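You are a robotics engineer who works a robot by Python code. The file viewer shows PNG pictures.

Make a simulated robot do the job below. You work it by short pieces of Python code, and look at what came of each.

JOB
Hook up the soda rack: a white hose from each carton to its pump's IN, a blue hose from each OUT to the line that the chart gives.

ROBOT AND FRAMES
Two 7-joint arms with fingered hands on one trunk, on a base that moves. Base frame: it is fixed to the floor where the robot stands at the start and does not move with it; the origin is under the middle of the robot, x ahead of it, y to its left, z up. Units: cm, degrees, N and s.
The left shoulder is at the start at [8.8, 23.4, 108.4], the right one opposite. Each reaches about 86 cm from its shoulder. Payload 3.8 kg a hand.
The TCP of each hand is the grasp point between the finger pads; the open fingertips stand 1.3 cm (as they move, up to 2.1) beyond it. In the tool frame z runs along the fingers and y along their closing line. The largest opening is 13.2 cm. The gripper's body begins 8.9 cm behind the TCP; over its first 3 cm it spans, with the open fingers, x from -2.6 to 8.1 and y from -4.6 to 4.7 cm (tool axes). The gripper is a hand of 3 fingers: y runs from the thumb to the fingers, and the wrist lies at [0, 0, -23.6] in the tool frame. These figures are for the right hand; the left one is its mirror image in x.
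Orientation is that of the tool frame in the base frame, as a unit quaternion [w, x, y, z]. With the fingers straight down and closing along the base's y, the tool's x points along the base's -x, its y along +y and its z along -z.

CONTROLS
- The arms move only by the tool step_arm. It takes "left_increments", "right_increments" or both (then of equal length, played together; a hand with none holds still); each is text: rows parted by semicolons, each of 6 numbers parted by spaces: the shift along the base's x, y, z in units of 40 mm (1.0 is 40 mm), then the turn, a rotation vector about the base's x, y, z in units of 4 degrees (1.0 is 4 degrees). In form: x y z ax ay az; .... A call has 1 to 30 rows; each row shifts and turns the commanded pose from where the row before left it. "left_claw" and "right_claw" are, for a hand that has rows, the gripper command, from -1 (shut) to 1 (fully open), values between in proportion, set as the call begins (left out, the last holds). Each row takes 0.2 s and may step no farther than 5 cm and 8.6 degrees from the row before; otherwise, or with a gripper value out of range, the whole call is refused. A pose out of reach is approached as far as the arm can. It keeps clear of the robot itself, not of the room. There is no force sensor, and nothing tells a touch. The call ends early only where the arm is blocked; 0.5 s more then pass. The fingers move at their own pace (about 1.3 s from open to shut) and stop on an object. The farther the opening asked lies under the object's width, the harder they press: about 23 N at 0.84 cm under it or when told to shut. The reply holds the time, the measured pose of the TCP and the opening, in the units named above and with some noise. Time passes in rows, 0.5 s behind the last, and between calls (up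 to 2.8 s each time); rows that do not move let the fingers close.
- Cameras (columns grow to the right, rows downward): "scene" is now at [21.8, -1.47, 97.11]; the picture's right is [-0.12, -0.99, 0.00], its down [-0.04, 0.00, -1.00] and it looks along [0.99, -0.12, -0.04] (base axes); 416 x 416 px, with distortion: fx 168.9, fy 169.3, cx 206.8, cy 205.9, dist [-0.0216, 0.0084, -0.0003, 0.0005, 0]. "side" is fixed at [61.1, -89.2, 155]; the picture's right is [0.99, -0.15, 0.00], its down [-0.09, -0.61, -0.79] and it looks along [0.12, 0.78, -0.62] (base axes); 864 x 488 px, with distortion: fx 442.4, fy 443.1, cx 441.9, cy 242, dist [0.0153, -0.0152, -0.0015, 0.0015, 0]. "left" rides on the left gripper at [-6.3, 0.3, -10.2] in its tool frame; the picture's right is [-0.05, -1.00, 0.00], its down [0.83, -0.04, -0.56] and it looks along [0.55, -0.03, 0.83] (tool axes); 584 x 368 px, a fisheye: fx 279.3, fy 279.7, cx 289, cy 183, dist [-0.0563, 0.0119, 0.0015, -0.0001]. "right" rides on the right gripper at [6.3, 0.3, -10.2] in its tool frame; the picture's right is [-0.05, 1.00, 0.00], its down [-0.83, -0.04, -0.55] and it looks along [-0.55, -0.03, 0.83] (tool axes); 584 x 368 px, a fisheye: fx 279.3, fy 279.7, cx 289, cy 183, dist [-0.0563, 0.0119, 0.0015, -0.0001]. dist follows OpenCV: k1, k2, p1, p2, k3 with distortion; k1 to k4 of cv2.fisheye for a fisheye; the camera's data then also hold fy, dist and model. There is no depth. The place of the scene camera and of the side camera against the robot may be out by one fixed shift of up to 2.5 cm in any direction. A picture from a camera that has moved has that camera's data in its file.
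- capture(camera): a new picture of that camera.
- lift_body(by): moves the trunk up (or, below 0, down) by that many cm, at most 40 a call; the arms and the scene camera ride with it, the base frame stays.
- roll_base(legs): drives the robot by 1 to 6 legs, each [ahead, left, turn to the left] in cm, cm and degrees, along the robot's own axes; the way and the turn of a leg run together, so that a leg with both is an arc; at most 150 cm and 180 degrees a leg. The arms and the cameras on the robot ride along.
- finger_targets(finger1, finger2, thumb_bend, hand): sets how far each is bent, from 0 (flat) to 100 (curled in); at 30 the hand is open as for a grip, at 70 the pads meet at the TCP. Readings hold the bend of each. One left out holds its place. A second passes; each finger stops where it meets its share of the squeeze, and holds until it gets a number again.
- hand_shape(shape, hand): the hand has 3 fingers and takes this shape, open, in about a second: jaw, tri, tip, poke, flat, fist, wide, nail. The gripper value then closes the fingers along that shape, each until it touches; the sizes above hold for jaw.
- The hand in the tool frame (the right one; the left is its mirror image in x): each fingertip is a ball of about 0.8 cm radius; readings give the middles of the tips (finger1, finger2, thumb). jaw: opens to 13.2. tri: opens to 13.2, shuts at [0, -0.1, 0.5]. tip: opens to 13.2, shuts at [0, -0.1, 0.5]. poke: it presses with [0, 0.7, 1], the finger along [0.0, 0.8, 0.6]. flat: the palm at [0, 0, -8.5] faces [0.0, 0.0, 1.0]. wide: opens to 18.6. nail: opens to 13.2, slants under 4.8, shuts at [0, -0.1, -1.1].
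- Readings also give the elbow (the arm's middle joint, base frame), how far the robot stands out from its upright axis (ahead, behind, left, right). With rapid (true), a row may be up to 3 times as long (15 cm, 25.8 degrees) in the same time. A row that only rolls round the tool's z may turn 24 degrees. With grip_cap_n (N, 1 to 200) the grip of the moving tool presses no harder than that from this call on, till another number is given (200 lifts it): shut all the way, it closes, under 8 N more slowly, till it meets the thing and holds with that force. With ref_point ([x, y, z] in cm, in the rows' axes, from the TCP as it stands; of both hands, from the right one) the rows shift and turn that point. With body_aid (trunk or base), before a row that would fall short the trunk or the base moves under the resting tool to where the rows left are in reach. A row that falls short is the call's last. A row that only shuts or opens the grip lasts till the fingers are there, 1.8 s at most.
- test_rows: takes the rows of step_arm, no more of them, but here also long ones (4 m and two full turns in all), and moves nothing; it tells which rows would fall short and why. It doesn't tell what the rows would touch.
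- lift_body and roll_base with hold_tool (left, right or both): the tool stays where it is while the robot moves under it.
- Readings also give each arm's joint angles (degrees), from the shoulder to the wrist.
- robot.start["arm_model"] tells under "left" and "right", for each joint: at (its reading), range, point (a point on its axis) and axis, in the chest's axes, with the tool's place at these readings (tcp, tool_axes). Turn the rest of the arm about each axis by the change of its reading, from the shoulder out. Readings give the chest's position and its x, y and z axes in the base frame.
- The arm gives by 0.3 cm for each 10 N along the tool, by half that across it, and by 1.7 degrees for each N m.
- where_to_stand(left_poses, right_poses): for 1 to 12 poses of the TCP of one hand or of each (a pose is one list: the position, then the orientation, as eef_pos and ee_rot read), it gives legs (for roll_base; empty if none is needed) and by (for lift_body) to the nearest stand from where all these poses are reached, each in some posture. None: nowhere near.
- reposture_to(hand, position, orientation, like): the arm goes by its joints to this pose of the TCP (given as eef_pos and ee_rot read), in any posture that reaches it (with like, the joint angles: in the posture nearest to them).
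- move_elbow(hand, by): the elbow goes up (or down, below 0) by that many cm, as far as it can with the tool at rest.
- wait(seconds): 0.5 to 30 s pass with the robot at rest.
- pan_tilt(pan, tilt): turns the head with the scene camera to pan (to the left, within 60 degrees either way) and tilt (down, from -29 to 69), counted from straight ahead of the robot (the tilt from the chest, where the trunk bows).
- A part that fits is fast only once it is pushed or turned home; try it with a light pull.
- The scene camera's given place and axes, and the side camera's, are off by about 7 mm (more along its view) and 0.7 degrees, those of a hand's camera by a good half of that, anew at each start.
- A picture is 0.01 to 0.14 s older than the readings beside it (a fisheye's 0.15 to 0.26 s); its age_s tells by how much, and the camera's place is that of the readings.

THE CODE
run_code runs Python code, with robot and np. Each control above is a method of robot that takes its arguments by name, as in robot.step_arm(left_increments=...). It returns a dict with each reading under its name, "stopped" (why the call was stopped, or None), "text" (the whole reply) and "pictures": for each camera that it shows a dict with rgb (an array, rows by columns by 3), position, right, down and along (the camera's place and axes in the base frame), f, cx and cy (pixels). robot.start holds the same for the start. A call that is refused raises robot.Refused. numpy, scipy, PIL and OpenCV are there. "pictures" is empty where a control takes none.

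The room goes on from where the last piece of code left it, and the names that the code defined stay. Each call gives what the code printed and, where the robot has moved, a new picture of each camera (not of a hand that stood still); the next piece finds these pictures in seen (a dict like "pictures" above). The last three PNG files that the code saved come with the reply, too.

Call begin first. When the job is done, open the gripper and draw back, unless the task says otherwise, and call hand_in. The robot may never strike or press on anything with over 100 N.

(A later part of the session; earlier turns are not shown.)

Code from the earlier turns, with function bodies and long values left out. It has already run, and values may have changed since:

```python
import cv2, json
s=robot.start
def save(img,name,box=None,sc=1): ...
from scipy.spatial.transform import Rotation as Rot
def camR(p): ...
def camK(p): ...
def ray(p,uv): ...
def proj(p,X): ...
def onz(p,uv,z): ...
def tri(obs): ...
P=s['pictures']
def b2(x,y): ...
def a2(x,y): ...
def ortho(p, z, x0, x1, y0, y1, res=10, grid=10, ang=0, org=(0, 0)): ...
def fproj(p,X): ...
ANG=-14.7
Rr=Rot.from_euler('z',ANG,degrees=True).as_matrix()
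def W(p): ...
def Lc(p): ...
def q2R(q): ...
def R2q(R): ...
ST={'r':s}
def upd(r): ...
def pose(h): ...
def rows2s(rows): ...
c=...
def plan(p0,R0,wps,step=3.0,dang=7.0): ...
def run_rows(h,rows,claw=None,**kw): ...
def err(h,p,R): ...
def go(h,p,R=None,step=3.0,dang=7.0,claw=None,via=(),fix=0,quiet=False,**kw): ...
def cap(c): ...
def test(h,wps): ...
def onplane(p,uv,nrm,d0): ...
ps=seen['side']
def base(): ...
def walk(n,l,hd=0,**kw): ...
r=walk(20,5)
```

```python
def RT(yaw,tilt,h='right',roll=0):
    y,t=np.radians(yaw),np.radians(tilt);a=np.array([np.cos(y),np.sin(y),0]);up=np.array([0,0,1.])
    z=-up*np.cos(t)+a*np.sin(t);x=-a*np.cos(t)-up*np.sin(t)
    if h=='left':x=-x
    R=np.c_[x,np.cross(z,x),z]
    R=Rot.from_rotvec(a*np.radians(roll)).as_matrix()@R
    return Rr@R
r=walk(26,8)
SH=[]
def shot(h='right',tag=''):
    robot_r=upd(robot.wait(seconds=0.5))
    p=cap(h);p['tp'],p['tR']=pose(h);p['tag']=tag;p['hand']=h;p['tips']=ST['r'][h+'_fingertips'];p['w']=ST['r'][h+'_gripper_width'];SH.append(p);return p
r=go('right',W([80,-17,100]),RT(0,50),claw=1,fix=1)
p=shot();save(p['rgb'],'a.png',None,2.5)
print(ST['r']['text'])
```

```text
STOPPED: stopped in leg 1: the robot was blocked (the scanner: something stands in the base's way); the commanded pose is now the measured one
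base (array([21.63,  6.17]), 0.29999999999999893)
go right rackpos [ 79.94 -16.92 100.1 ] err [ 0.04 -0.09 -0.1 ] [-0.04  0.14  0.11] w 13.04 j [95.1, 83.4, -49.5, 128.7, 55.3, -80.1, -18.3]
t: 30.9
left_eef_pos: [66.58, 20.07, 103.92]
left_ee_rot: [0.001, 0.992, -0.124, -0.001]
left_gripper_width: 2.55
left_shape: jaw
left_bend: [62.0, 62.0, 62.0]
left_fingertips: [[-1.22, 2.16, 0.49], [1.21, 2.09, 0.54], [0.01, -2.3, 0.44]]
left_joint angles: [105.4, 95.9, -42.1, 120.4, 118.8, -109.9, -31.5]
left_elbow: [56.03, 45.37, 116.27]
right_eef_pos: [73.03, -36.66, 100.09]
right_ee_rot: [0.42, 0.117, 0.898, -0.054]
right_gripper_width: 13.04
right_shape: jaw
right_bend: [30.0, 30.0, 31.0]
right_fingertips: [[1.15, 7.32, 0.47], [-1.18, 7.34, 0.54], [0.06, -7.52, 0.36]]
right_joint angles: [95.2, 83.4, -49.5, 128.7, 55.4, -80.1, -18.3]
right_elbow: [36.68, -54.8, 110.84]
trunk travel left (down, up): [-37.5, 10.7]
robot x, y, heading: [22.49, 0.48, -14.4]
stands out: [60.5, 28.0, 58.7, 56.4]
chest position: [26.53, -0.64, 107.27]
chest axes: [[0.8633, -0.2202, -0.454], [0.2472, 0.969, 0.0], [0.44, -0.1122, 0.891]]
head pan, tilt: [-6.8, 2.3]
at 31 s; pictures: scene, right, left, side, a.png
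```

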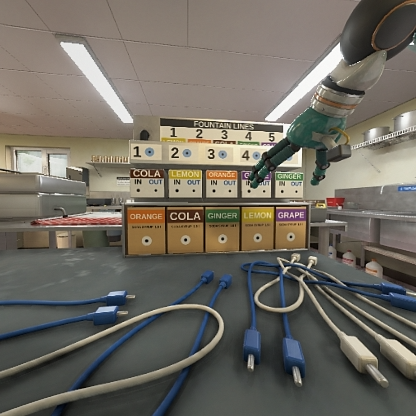

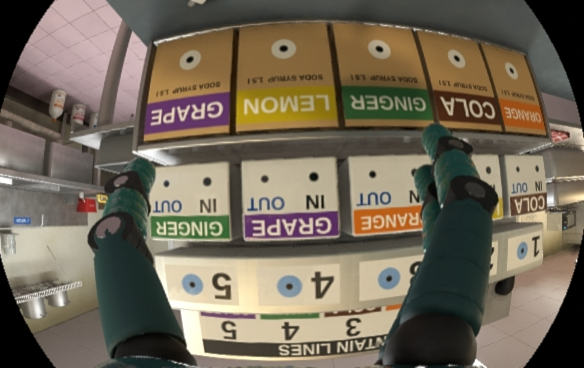

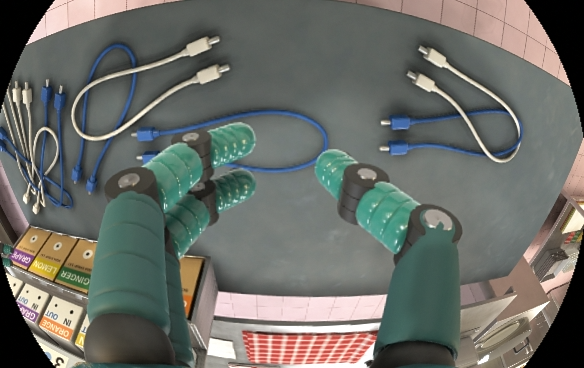

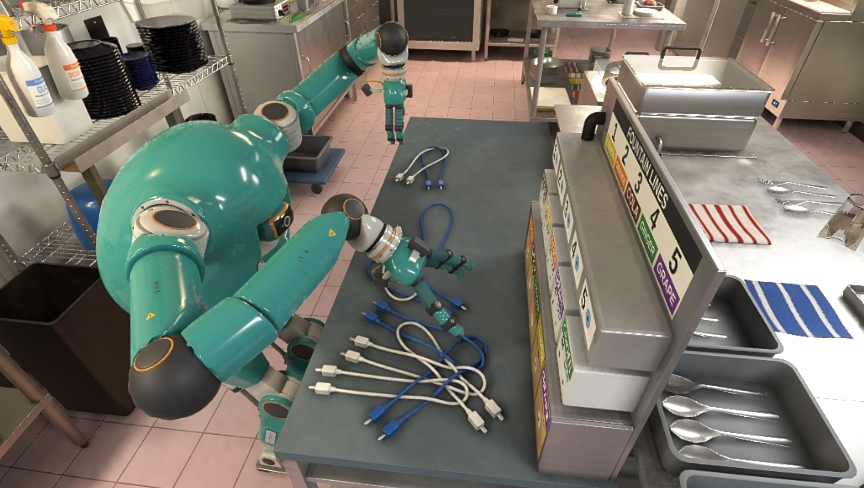

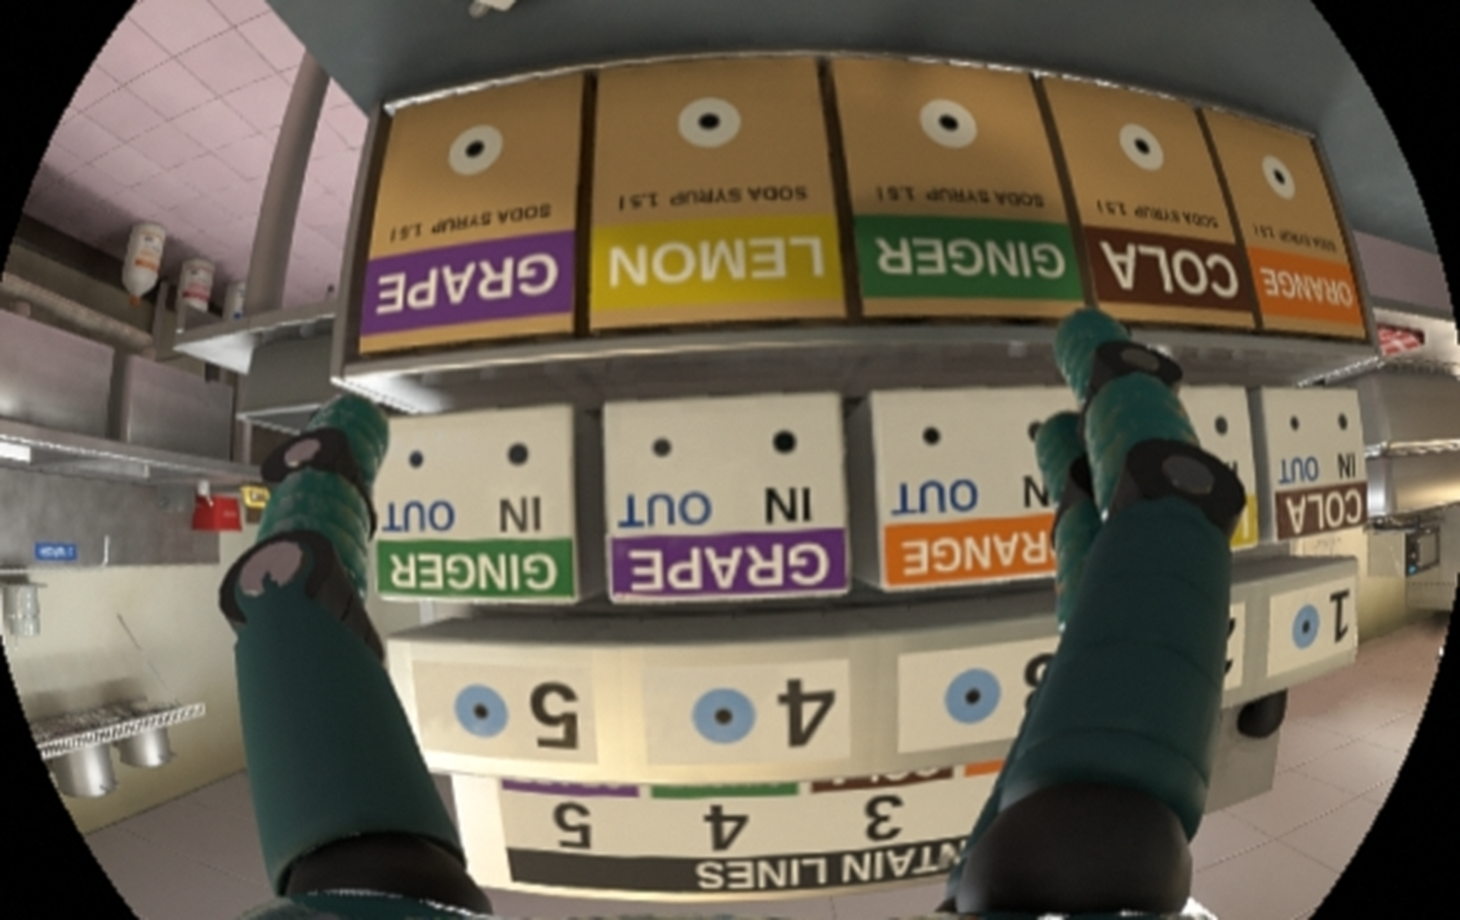

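```python
poses=[([86,-25,90],(0,35,0)),([86,-15,90],(-15,25,0)),([86,-5,91],(20,35,0)),([84,5,93],(20,45,20)),
       ([86,3,103],(15,55,0)),([87,-8,103],(0,50,-25)),([87,-20,103],(-15,45,25)),([88,-28,102],(0,30,0)),
       ([88,-24,113],(0,55,0)),([88,-12,113],(10,40,0)),([86,2,113],(20,55,-15)),([78,-10,108],(0,25,0))]
for pp,(yw,tl,rl) in poses:
    r=go('right',W(pp),RT(yw,tl,roll=rl))
    if r['stopped']: break
    shot()
def sheet(ims,nc,name,sc=1):
    ims=list(ims)
    while len(ims)%nc: ims.append(np.zeros_like(ims[0]))
    save(np.vstack([np.hstack(ims[i:i+nc]) for i in range(0,len(ims),nc)]),name,None,sc)
sheet([p['rgb'][::-1,::-1] for p in SH[1:]],3,'a.png')
```

```text
go right rackpos [ 85.84 -24.9   90.08] err [ 0.13 -0.13 -0.08] [-0.31  0.01 -0.34] w 13.04 j [87.7, 81.8, -53.4, 104.6, 66.9, -67.9, -40.9]
go right rackpos [ 86.01 -14.86  89.77] err [-0.04 -0.13  0.23] [ 0.27 -0.22 -0.07] w 13.04 j [99.1, 60.7, -57.8, 95.1, 64.7, -90.3, -20.5]
go right rackpos [86.08 -5.09 90.87] err [-0.05  0.11  0.13] [-0.12 -0.06 -0.03] w 13.04 j [96.8, 59.5, -56.1, 101.9, 63.2, -73.7, -44.9]
go right rackpos [83.82  5.01 93.  ] err [ 0.17 -0.06 -0.  ] [-0.   -0.15  0.18] w 13.04 j [92.7, 53.3, -51.5, 107.7, 56.0, -63.3, -25.8]
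go right rackpos [ 86.2    2.86 103.16] err [-0.15  0.19 -0.16] [0.11 0.28 0.1 ] w 13.04 j [106.7, 52.2, -55.2, 109.3, 45.2, -80.6, -25.9]
go right rackpos [ 87.08  -7.77 102.92] err [-0.14 -0.21  0.08] [ 0.02 -0.24  0.14] w 13.04 j [113.8, 53.6, -65.4, 105.1, 43.5, -101.2, -33.2]
go right rackpos [ 86.98 -20.1  103.  ] err [ 0.05  0.09 -0.  ] [ 0.16  0.18 -0.05] w 13.04 j [91.5, 82.0, -41.7, 110.6, 63.7, -69.5, -9.7]
go right rackpos [ 87.89 -27.95 101.97] err [ 0.09 -0.07  0.03] [-0.24  0.06 -0.02] w 13.04 j [100.4, 78.1, -47.4, 87.4, 78.0, -85.3, -56.9]
go right rackpos [ 87.98 -23.92 112.93] err [-0.   -0.09  0.07] [ 0.17 -0.03 -0.1 ] w 13.04 j [101.6, 82.7, -41.4, 103.9, 64.2, -76.6, -43.7]
go right rackpos [ 87.95 -12.04 113.17] err [ 0.05  0.02 -0.17] [ 0.11 -0.2   0.35] w 13.04 j [115.9, 63.4, -46.3, 89.0, 72.3, -92.1, -50.7]
go right rackpos [ 85.95   1.81 112.95] err [0.09 0.17 0.05] [-0.1   0.14 -0.22] w 13.04 j [119.0, 52.5, -54.7, 103.6, 53.0, -87.4, -44.1]
go right rackpos [ 77.84  -9.76 108.02] err [ 0.09 -0.28 -0.02] [ 0.24 -0.01 -0.41] w 13.04 j [121.0, 65.7, -55.1, 102.5, 86.2, -102.5, -26.8]
at 54 s; pictures: scene, right, side, a.png
```

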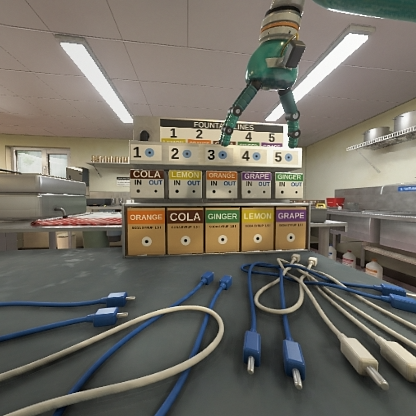

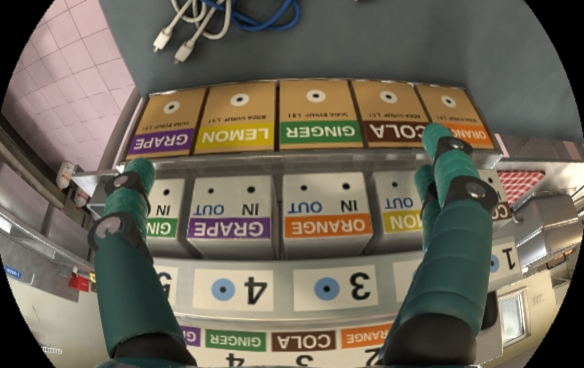

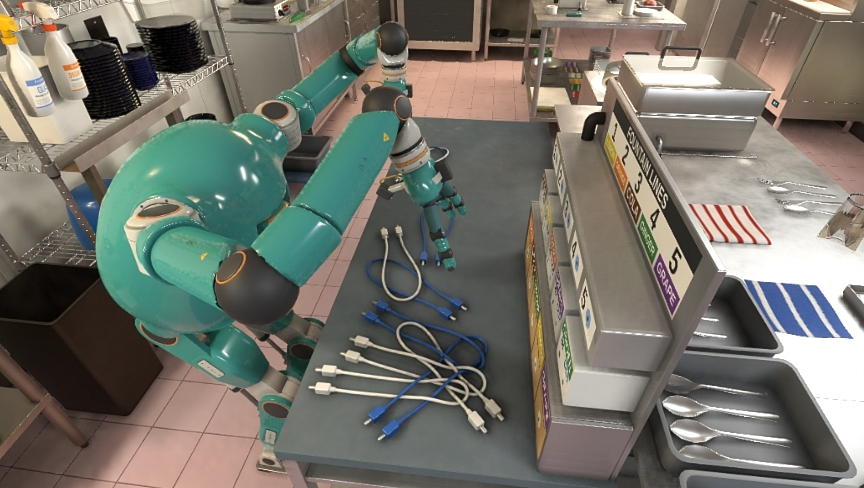

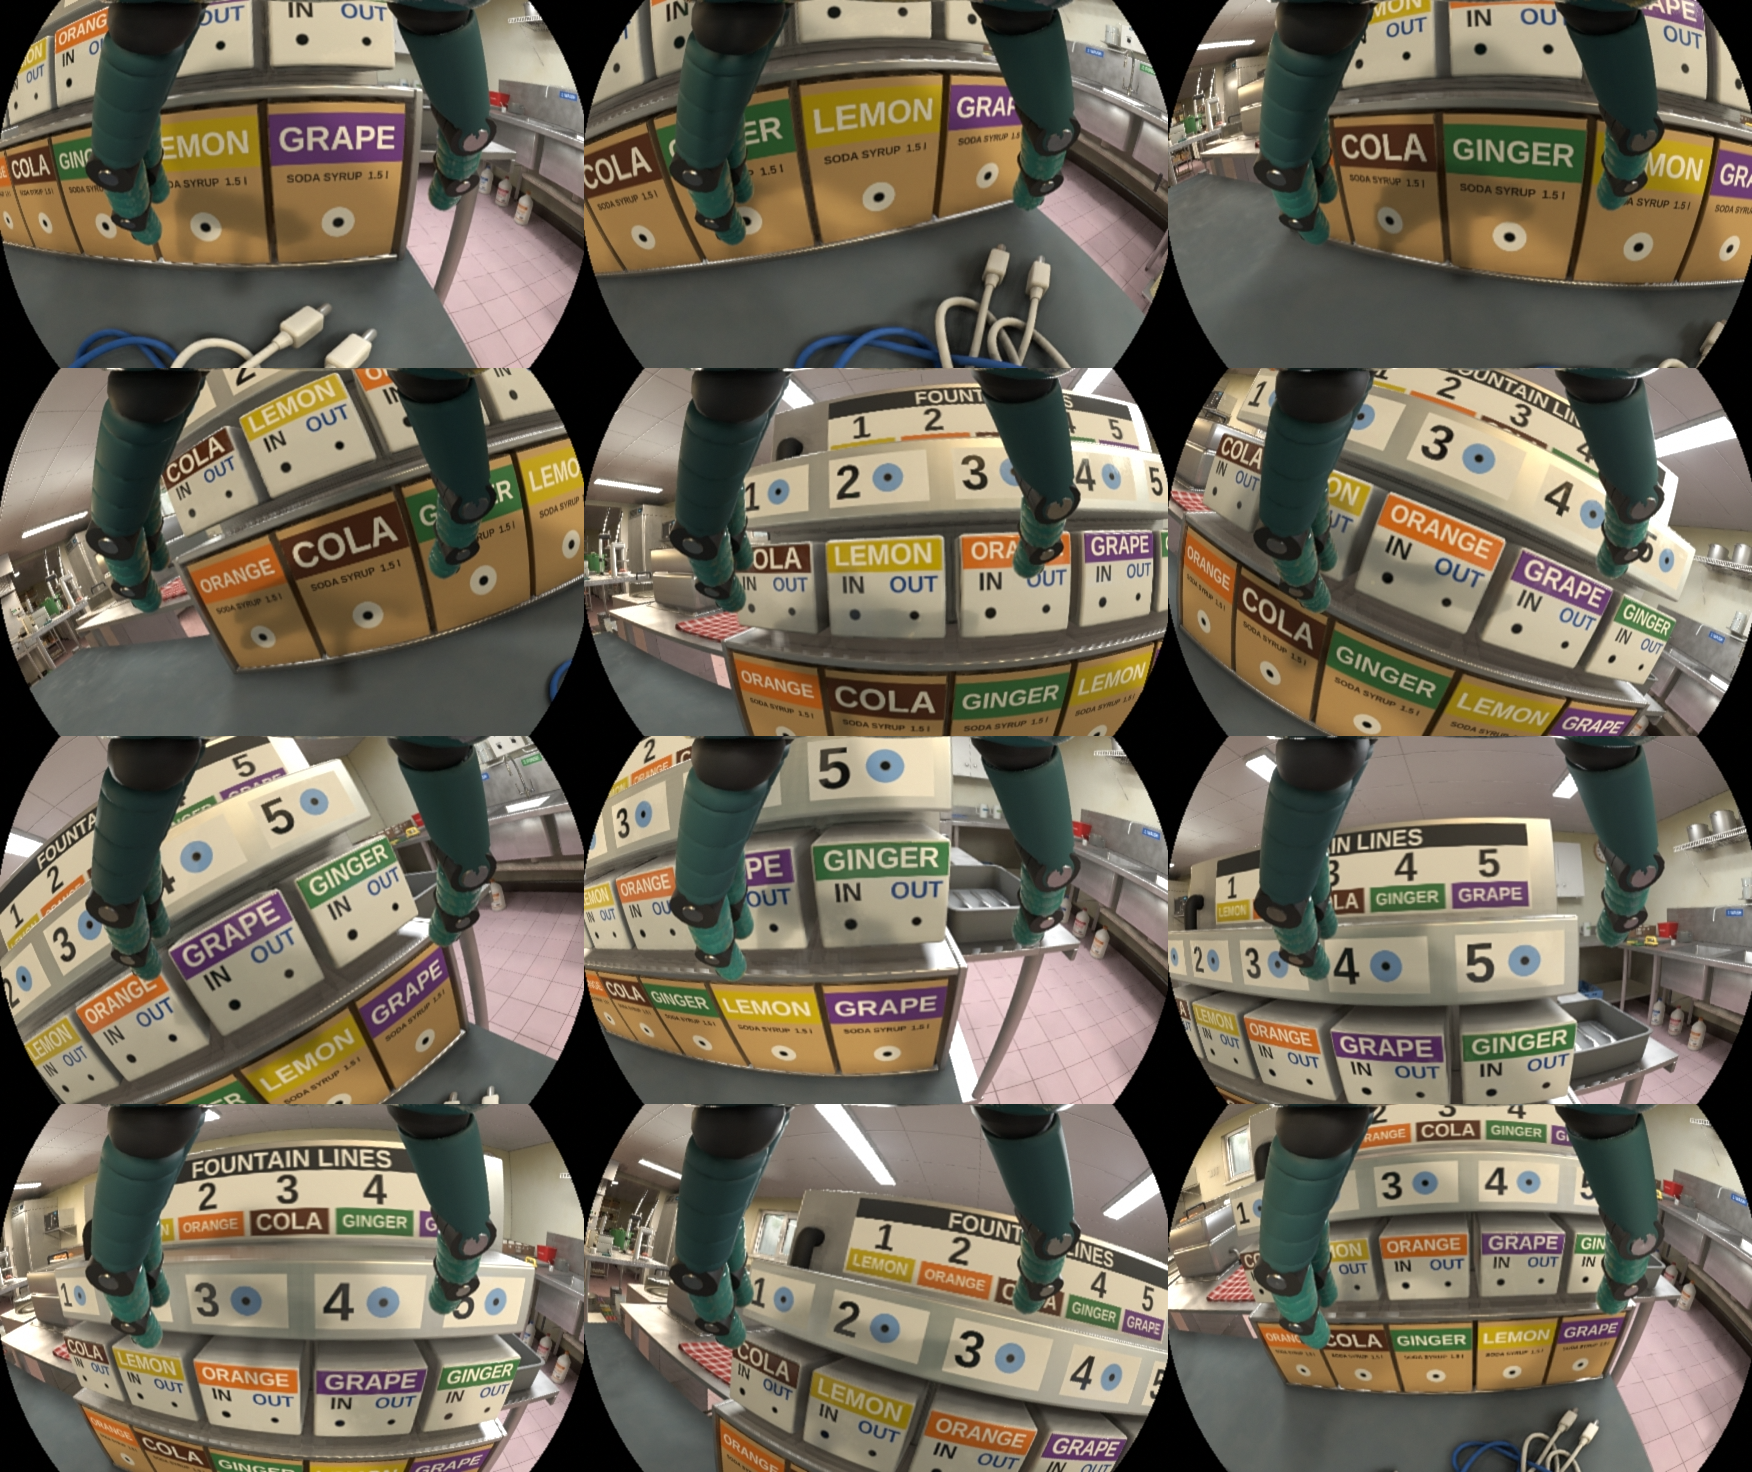

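```python
from scipy.optimize import least_squares
from scipy import ndimage as ndi
def rot180(i,x,y): return (583-(x-584*((i-1)%3)),367-(y-368*((i-1)//3)))
# seeds
for nm,ob in {'c5':[(0,(190,59.5)),(1,rot180(1,338,222)),(8,rot180(8,887,1053))],
 'i4':[(0,(313.4,176.4)),(6,rot180(6,1516,628)),(7,rot180(7,235,1004))],
 'o4':[(0,(264.5,178.6)),(6,rot180(6,1563,650)),(7,rot180(7,289,973))],
 'i2':[(4,rot180(4,286,467)),(5,rot180(5,855,615)),(11,rot180(11,824,1434))],
 'l4':[(0,(289,286)),(7,rot180(7,196,857)),(10,rot180(10,384,1302))],
 'l2':[(5,rot180(5,887,477)),(11,rot180(11,884,1328)),(7,rot180(7,23,978))]}.items():
    X,e=tri([(SH[i],uv) for i,uv in ob]);print(nm,Lc(X),e)
for p in SH[:3]:
    print((p['position']-p['tp'])@p['tR'],(p['tR'].T@camR(p)).ravel(),p.get('age_s'))
```

```text
c5 [ 94.93 -28.69  83.49] [0.03, 0.05, 0.05]
i4 [ 96.13 -14.88  98.22] [0.09, 0.11, 0.13]
o4 [ 95.78 -19.83  98.12] [0.17, 0.23, 0.11]
i2 [96.46  7.64 98.12] [0.06, 0.03, 0.04]
l4 [ 97.57 -17.92 109.78] [0.1, 0.19, 0.09]
l2 [ 97.47   4.51 109.84] [0.06, 0.11, 0.06]
[  6.34   0.3  -10.33] [-0.05 -0.83 -0.55  1.   -0.04 -0.03 -0.   -0.55  0.83] 0.229
[  6.33   0.38 -10.25] [-0.05 -0.83 -0.55  1.   -0.04 -0.03 -0.   -0.56  0.83] 0.209
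[  6.26   0.37 -10.16] [-0.05 -0.83 -0.55  1.   -0.04 -0.03  0.   -0.56  0.83] 0.206
at 54 s; pictures: none, as the robot has not moved
```

```python
for i in range(5):
    upd(robot.wait(seconds=0.5));p=cap('right');tp,tR=pose('right');print(tp,ST['r']['right_ee_rot'],p['position'],p['along'],ST['r']['chest position'])
for p in SH: print((p['position']-p['tp'])@p['tR'],Rot.from_matrix(p['tR'].T@camR(p)).as_rotvec()*180/np.pi)
H0={}
for k in range(5):
    H0['c%d'%(k+1)]=np.array([94.9,-28.7+11.25*(4-k),83.5])
    H0['i%d'%(k+1)]=np.array([96.2,-14.9+11.25*(3-k),98.15])
    H0['o%d'%(k+1)]=np.array([96.2,-19.85+11.25*(3-k),98.15])
    H0['l%d'%(k+1)]=np.array([97.5,-17.9+11.25*(3-k),109.8])
def facepatch(p,c,half=1.5,res=30):
    g=np.arange(-half,half+1e-6,1/res);ll,zz=np.meshgrid(c[1]-g,c[2]-g)
    X=np.stack([np.full(ll.shape,c[0]),ll,zz],-1).reshape(-1,3)@Rr.T
    uv=fproj(p,X).astype(np.float32).reshape(len(g),len(g),2)
    return cv2.remap(p['rgb'],uv[...,0],uv[...,1],cv2.INTER_CUBIC),g,uv
def findhole(p,c,kind):
    c=np.array(c,float)
    u=proj(p,W(c))
    if not(12<u[0]<572 and 10<u[1]<358) or np.hypot(u[0]-289,u[1]-183)>275: return None
    im,g,uv=facepatch(p,c);gr=im.astype(float).mean(2)
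    rad=0.47 if kind in 'ci' else 0.38
    yy,xx=np.mgrid[-24:25,-24:25]/30;rr=np.hypot(xx,yy)
    k=(rr<rad-.08)/np.sum(rr<rad-.08);k2=((rr>rad+.12)&(rr<.8));k2=k2/k2.sum()
    a=cv2.filter2D(gr,-1,k);b=cv2.filter2D(gr,-1,k2);sc=(b-a)
    sc[:22]=sc[-22:]=0;sc[:,:22]=sc[:,-22:]=0
    i,j=np.unravel_index(sc.argmax(),sc.shape)
    if a[i,j]>0.68*b[i,j] or b[i,j]<80: return None
    Y,X=np.mgrid[:len(g),:len(g)];d=np.hypot(Y-i,X-j)/30
    ring=gr[(d>rad+.2)&(d<.85)]
    if ring.std()>0.11*ring.mean(): return None
    lo,hi=a[i,j],np.median(ring)
    w=np.clip((hi-gr)/(hi-lo)*2-.5,0,1)*(d<rad+.25)
    ci,cj=(w*Y).sum()/w.sum(),(w*X).sum()/w.sum()
    pt=np.array([c[0],c[1]-(g[0]+cj/30),c[2]-(g[0]+ci/30)])
    return proj(p,W(pt)),pt,2*np.sqrt(w.sum()/np.pi)/30
OBS=[]
for i,p in enumerate(SH):
    for k,c in H0.items():
        f=findhole(p,c,k[0])
        if f: OBS.append((i,k,f[0],f[2]))
print(len(OBS),{k:sum(o[1]==k for o in OBS) for k in H0})
print({kk:np.median([o[3] for o in OBS if o[1][0]==kk]) for kk in 'ciol'})
```

```text
[ 72.83 -29.28 108.  ] [0.215, 0.121, 0.969, -0.029] [ 63.25 -26.57 114.55] [ 0.82 -0.24 -0.52] [26.32, -0.6, 107.39]
[ 72.83 -29.27 108.  ] [0.215, 0.12, 0.969, -0.029] [ 63.25 -26.57 114.55] [ 0.82 -0.24 -0.52] [26.32, -0.6, 107.39]
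[ 72.83 -29.27 108.  ] [0.215, 0.12, 0.969, -0.029] [ 63.25 -26.57 114.55] [ 0.82 -0.24 -0.52] [26.32, -0.6, 107.39]
[ 72.83 -29.27 108.  ] [0.215, 0.12, 0.969, -0.029] [ 63.25 -26.57 114.55] [ 0.82 -0.24 -0.52] [26.32, -0.6, 107.39]
[ 72.83 -29.28 108.  ] [0.215, 0.12, 0.969, -0.029] [ 63.25 -26.57 114.55] [ 0.82 -0.24 -0.52] [26.32, -0.6, 107.39]
[  6.34   0.3  -10.33] [-25.89 -27.27  90.09]
[  6.33   0.38 -10.25] [-26.03 -27.19  89.97]
[  6.26   0.37 -10.16] [-25.81 -27.41  90.01]
[  6.24   0.37 -10.26] [-25.93 -27.38  90.05]
[  6.17   0.44 -10.2 ] [-25.72 -27.22  89.9 ]
[  6.33   0.43 -10.29] [-25.89 -27.37  90.02]
[  6.39   0.27 -10.23] [-26.1  -27.26  90.01]
[  6.43   0.36 -10.36] [-26.01 -27.19  90.05]
[  6.37   0.29 -10.35] [-25.89 -27.41  90.09]
[  6.16   0.33 -10.35] [-25.81 -27.27  89.97]
[  6.23   0.28 -10.18] [-25.86 -27.11  90.1 ]
[  6.3    0.39 -10.15] [-25.99 -27.2   89.9 ]
[  6.24   0.23 -10.16] [-25.89 -27.15  89.98]
137 {'c1': 5, 'i1': 7, 'o1': 5, 'l1': 4, 'c2': 7, 'i2': 6, 'o2': 9, 'l2': 3, 'c3': 6, 'i3': 9, 'o3': 9, 'l3': 7, 'c4': 5, 'i4': 9, 'o4': 10, 'l4': 8, 'c5': 6, 'i5': 9, 'o5': 7, 'l5': 6}
{'c': np.float64(0.9227425975223996), 'i': np.float64(0.9242082406963641), 'o': np.float64(0.7288747508331748), 'l': np.float64(0.7041235221608265)}
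at 57 s; pictures: scene, side
```

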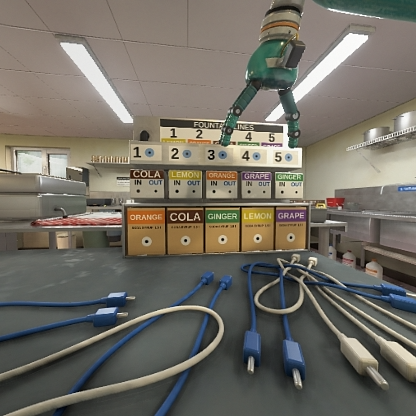

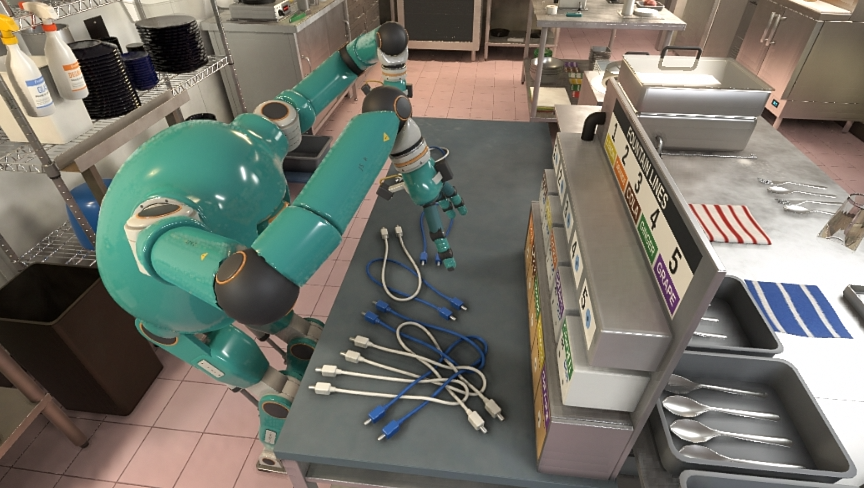

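```python
keys=list(H0)
def orthoR(M):
    u,_,vt=np.linalg.svd(M);return u@vt
def setcam(p,pos,R):
    q=dict(p);q['position']=pos;q['right'],q['down'],q['along']=R.T;return q
MNOM_t=np.mean([(p['position']-p['tp'])@p['tR'] for p in SH],0);MNOM_R=orthoR(np.mean([p['tR'].T@camR(p) for p in SH],0))
def adj(p,x,mode):
    if mode=='cam': pos,R=np.array(p['position']),orthoR(camR(p))
    else: pos,R=p['tp']+p['tR']@MNOM_t,p['tR']@MNOM_R
    q=setcam(p,pos+R@x[:3],R@Rot.from_rotvec(x[3:6]).as_matrix())
    if len(x)>6: q['f']=p['f']*(1+x[6]);q['fy']=p['fy']*(1+x[6]);q['cx']=p['cx']+x[7];q['cy']=p['cy']+x[8]
    return q
def res(x,mode,nx):
    H=dict(zip(keys,x[nx:].reshape(-1,3)));cs=[adj(p,x[:nx],mode) for p in SH]
    return np.concatenate([fproj(cs[i],W(H[k])[None])[0]-uv for i,k,uv,_ in OBS])
FIT={}
for mode in['cam','tcp']:
  for nx in (6,9):
    f=least_squares(res,np.r_[np.zeros(nx),np.ravel([H0[k] for k in keys])],args=(mode,nx),loss='soft_l1',f_scale=.5)
    FIT[mode,nx]=f
    print(mode,nx,'rms',np.sqrt(np.mean(f.fun**2)),'med',np.median(abs(f.fun)),f.x[:3],np.degrees(f.x[3:6]),f.x[6:nx]*([100,1,1] if nx>6 else 1))
f=FIT['cam',6]
for k,v in sorted(zip(keys,f.x[6:].reshape(-1,3).round(2).tolist())): print(k,v)
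```

```text
cam 6 rms 0.5066776856420185 med 0.23782807342166734 [ 0.22  0.08 -0.16] [-0.2   0.19 -0.07] []
cam 9 rms 0.5015718224987029 med 0.24098455993379275 [ 0.23  0.09 -0.08] [-0.32  0.13 -0.07] [-0.23 -0.17  0.65]
tcp 6 rms 0.5466867135537317 med 0.2469382811190428 [ 0.31 -0.02 -0.12] [-0.15 -0.02 -0.05] []
tcp 9 rms 0.541627777539601 med 0.2566395202281626 [ 0.3  -0.03 -0.11] [-0.13 -0.39 -0.06] [-0.02 -1.74 -0.09]
c1 [94.58, 16.42, 83.87]
c2 [94.66, 5.34, 83.8]
c3 [94.67, -5.88, 83.82]
c4 [94.79, -17.16, 83.74]
c5 [94.74, -28.36, 83.78]
i1 [95.89, 18.95, 98.41]
i2 [95.93, 7.79, 98.42]
i3 [95.94, -3.37, 98.43]
i4 [95.97, -14.61, 98.43]
i5 [96.0, -25.82, 98.43]
l1 [97.38, 15.9, 110.01]
l2 [97.35, 4.75, 110.0]
l3 [97.44, -6.43, 110.03]
l4 [97.46, -17.59, 110.03]
l5 [97.58, -28.86, 110.05]
o1 [95.92, 13.96, 98.4]
o2 [95.91, 2.8, 98.43]
o3 [96.0, -8.38, 98.42]
o4 [96.0, -19.6, 98.44]
o5 [96.04, -30.84, 98.43]
at 57 s; pictures: none, as the robot has not moved
```

```python
# refine with small per-picture pose errors
def res2(x):
    H=dict(zip(keys,x[6:66].reshape(-1,3)));d=x[66:].reshape(-1,6)
    cs=[adj(p,x[:6]+d[i],'cam') for i,p in enumerate(SH[:13])]
    return np.r_[np.concatenate([fproj(cs[i],W(H[k])[None])[0]-uv for i,k,uv,_ in OBS])/.2,(d/np.array([.06]*3+[.0015]*3)).ravel()]
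f=least_squares(res2,np.r_[FIT['cam',6].x,np.zeros(78)],loss='soft_l1',f_scale=1.5)
print('rms',np.sqrt(np.mean(f.fun[:2*len(OBS)]**2))*.2,f.x[:3],np.degrees(f.x[3:6]),f.x[66:].reshape(-1,6).std(0)*[1,1,1,57,57,57])
HO=dict(zip(keys,f.x[6:66].reshape(-1,3)));XC={'right':f.x[:6].copy()}
for k in sorted(HO):print(k,HO[k],end='; ')
cs=[adj(p,f.x[:6]+f.x[66:].reshape(-1,6)[i],'cam') for i,p in enumerate(SH[:13])]
mt=np.array([(c['position']-c['tp'])@c['tR'] for c in cs]);print('\nmount',mt.mean(0),mt.std(0))
MT={'right':(mt.mean(0),orthoR(np.mean([c['tR'].T@camR(c) for c in cs],0)))}
def cal(p): return adj(p,XC[p['hand']],'cam') if p.get('hand') in XC else p
T=[]
for pp,(yw,tl) in [([72,-18,90],(0,-10)),([76,-22,88],(0,5)),([70,-10,88],(-20,10)),([62,-20,88],(0,0))]:
    r=go('right',W(pp),RT(yw,tl));T.append(cal(shot()))
sheet([p['rgb'][::-1,::-1] for p in T],2,'a.png',1.6)
```

```text
rms 0.03882364700019303 [ 0.29  0.13 -0.19] [-0.12  0.01 -0.08] [0.05 0.02 0.03 0.02 0.04 0.05]
c1 [94.66 16.46 83.82]; c2 [94.66  5.27 83.81]; c3 [94.65 -5.94 83.82]; c4 [ 94.63 -17.14  83.84]; c5 [ 94.64 -28.35  83.83]; i1 [95.96 18.98 98.41]; i2 [95.95  7.78 98.42]; i3 [95.95 -3.42 98.44]; i4 [ 95.92 -14.62  98.45]; i5 [ 95.92 -25.82  98.46]; l1 [ 97.48  16.   110.03]; l2 [ 97.44   4.79 110.03]; l3 [ 97.43  -6.41 110.05]; l4 [ 97.42 -17.61 110.06]; l5 [ 97.41 -28.81 110.07]; o1 [95.97 13.99 98.41]; o2 [95.95  2.78 98.43]; o3 [95.94 -8.42 98.45]; o4 [ 95.92 -19.62  98.46]; o5 [ 95.91 -30.82  98.46]; 
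mount [  6.28   0.64 -10.48] [0.07 0.07 0.07]
go right rackpos [ 72.14 -17.98  89.93] err [-0.14  0.02  0.07] [-0.08 -0.05  0.3 ] w 13.04 j [99.7, 69.4, -59.2, 95.4, 100.4, -103.7, -38.6]
go right rackpos [ 75.87 -21.95  87.89] err [ 0.11 -0.08  0.11] [ 0.05 -0.04 -0.09] w 13.04 j [96.1, 77.4, -59.9, 101.4, 90.2, -90.0, -42.7]
go right rackpos [70.08 -9.96 88.04] err [-0.09 -0.02 -0.04] [-0.08  0.12 -0.02] w 13.04 j [100.7, 65.0, -61.0, 118.3, 83.2, -96.3, 5.7]
go right rackpos [ 62.08 -20.09  88.18] err [-0.05  0.11 -0.18] [ 0.11 -0.01 -0.11] w 13.04 j [91.0, 89.3, -55.4, 128.9, 98.4, -89.7, -26.7]
at 65 s; pictures: scene, right, side, a.png
```

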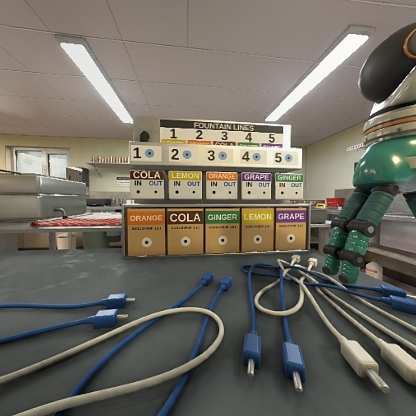

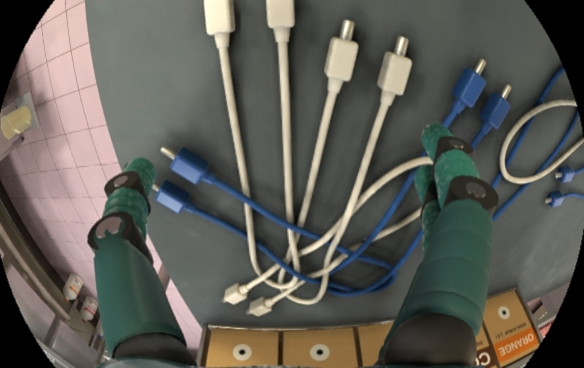

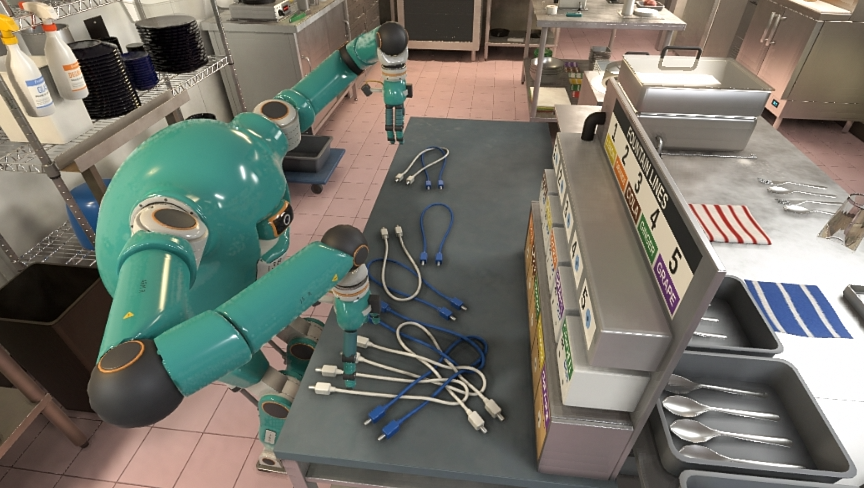

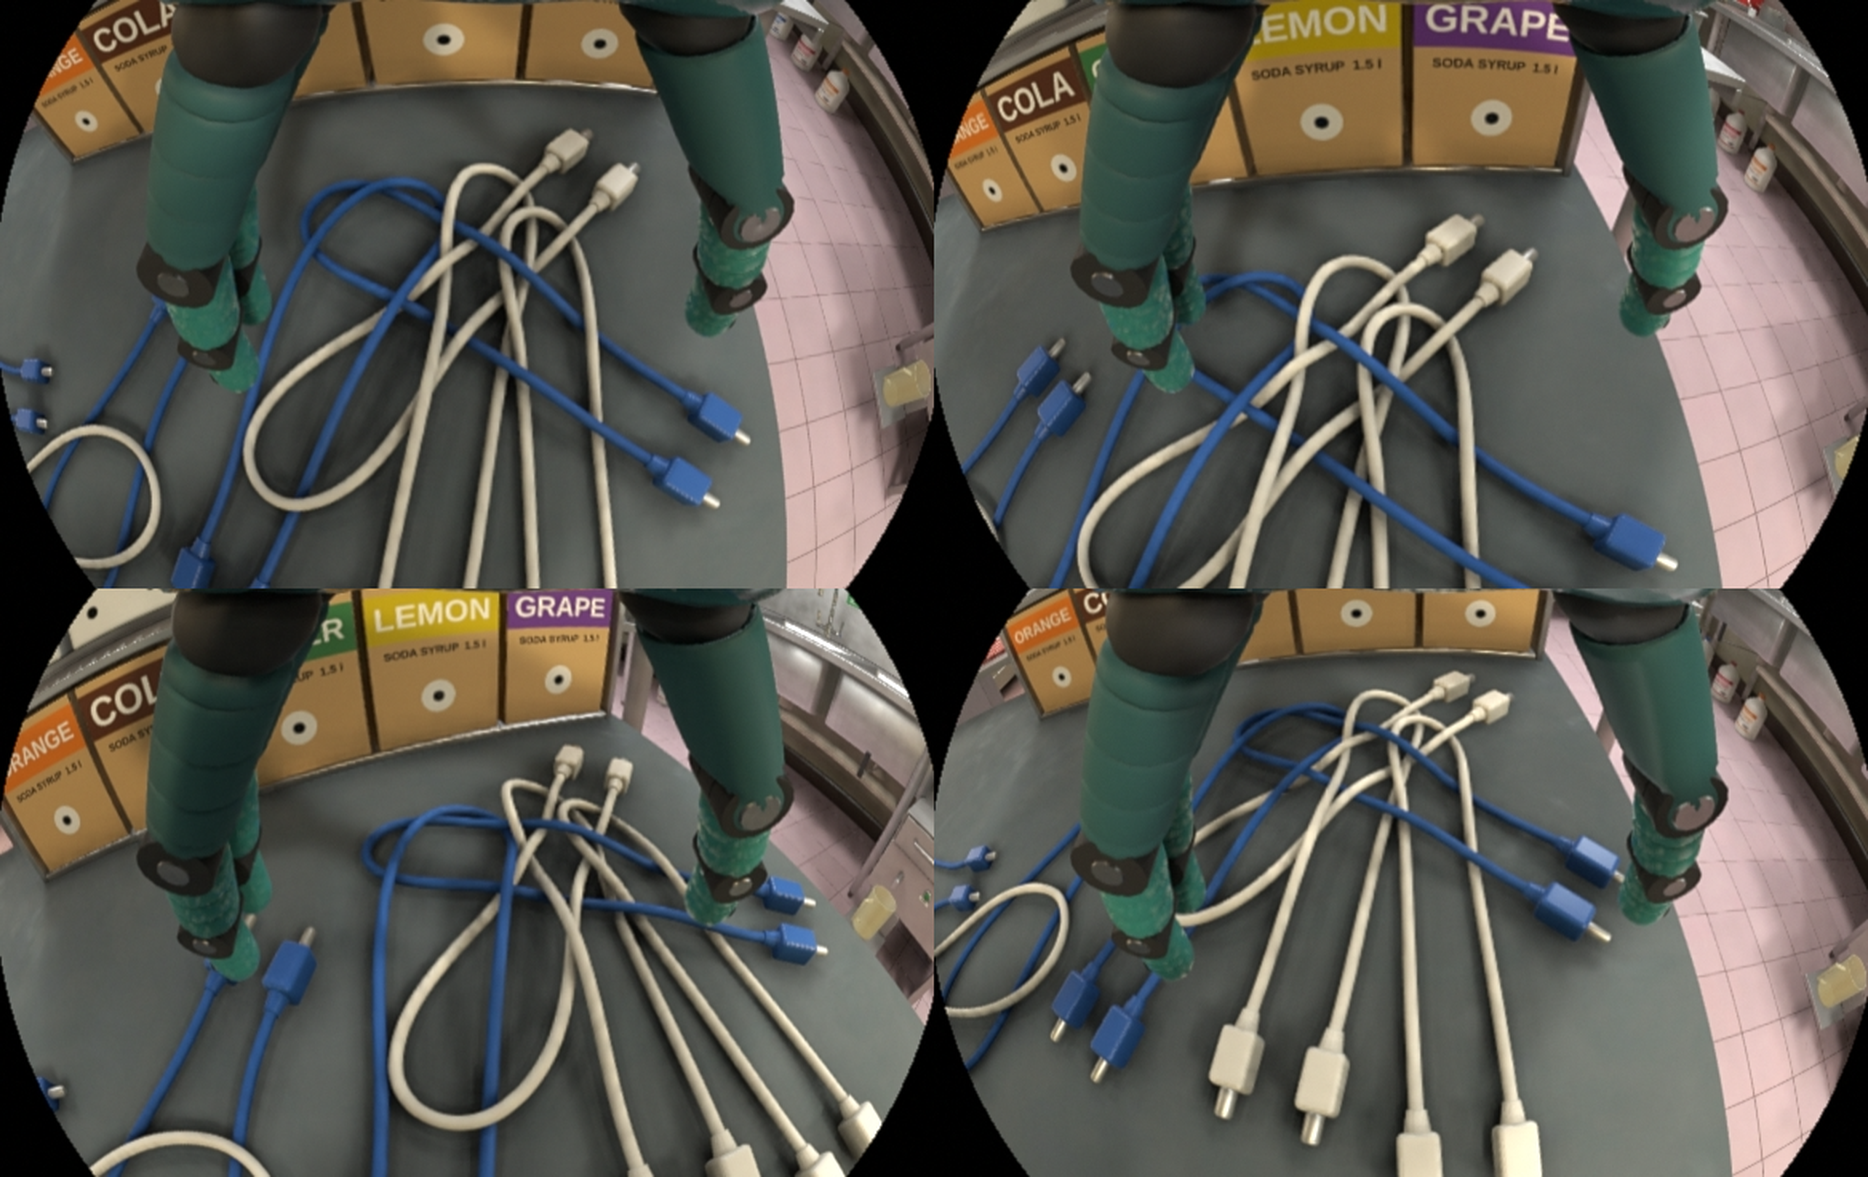

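```python
save(T[0]['rgb'][::-1,::-1].copy(),'a.png',(140,70,480,340),4.5)
save(T[3]['rgb'][::-1,::-1].copy(),'b.png',(50,190,420,368),4.5)
save(T[1]['rgb'][::-1,::-1].copy(),'c.png',(130,120,480,368),4.5)
```

```text
at 65 s; pictures: a.png, b.png, c.png
```

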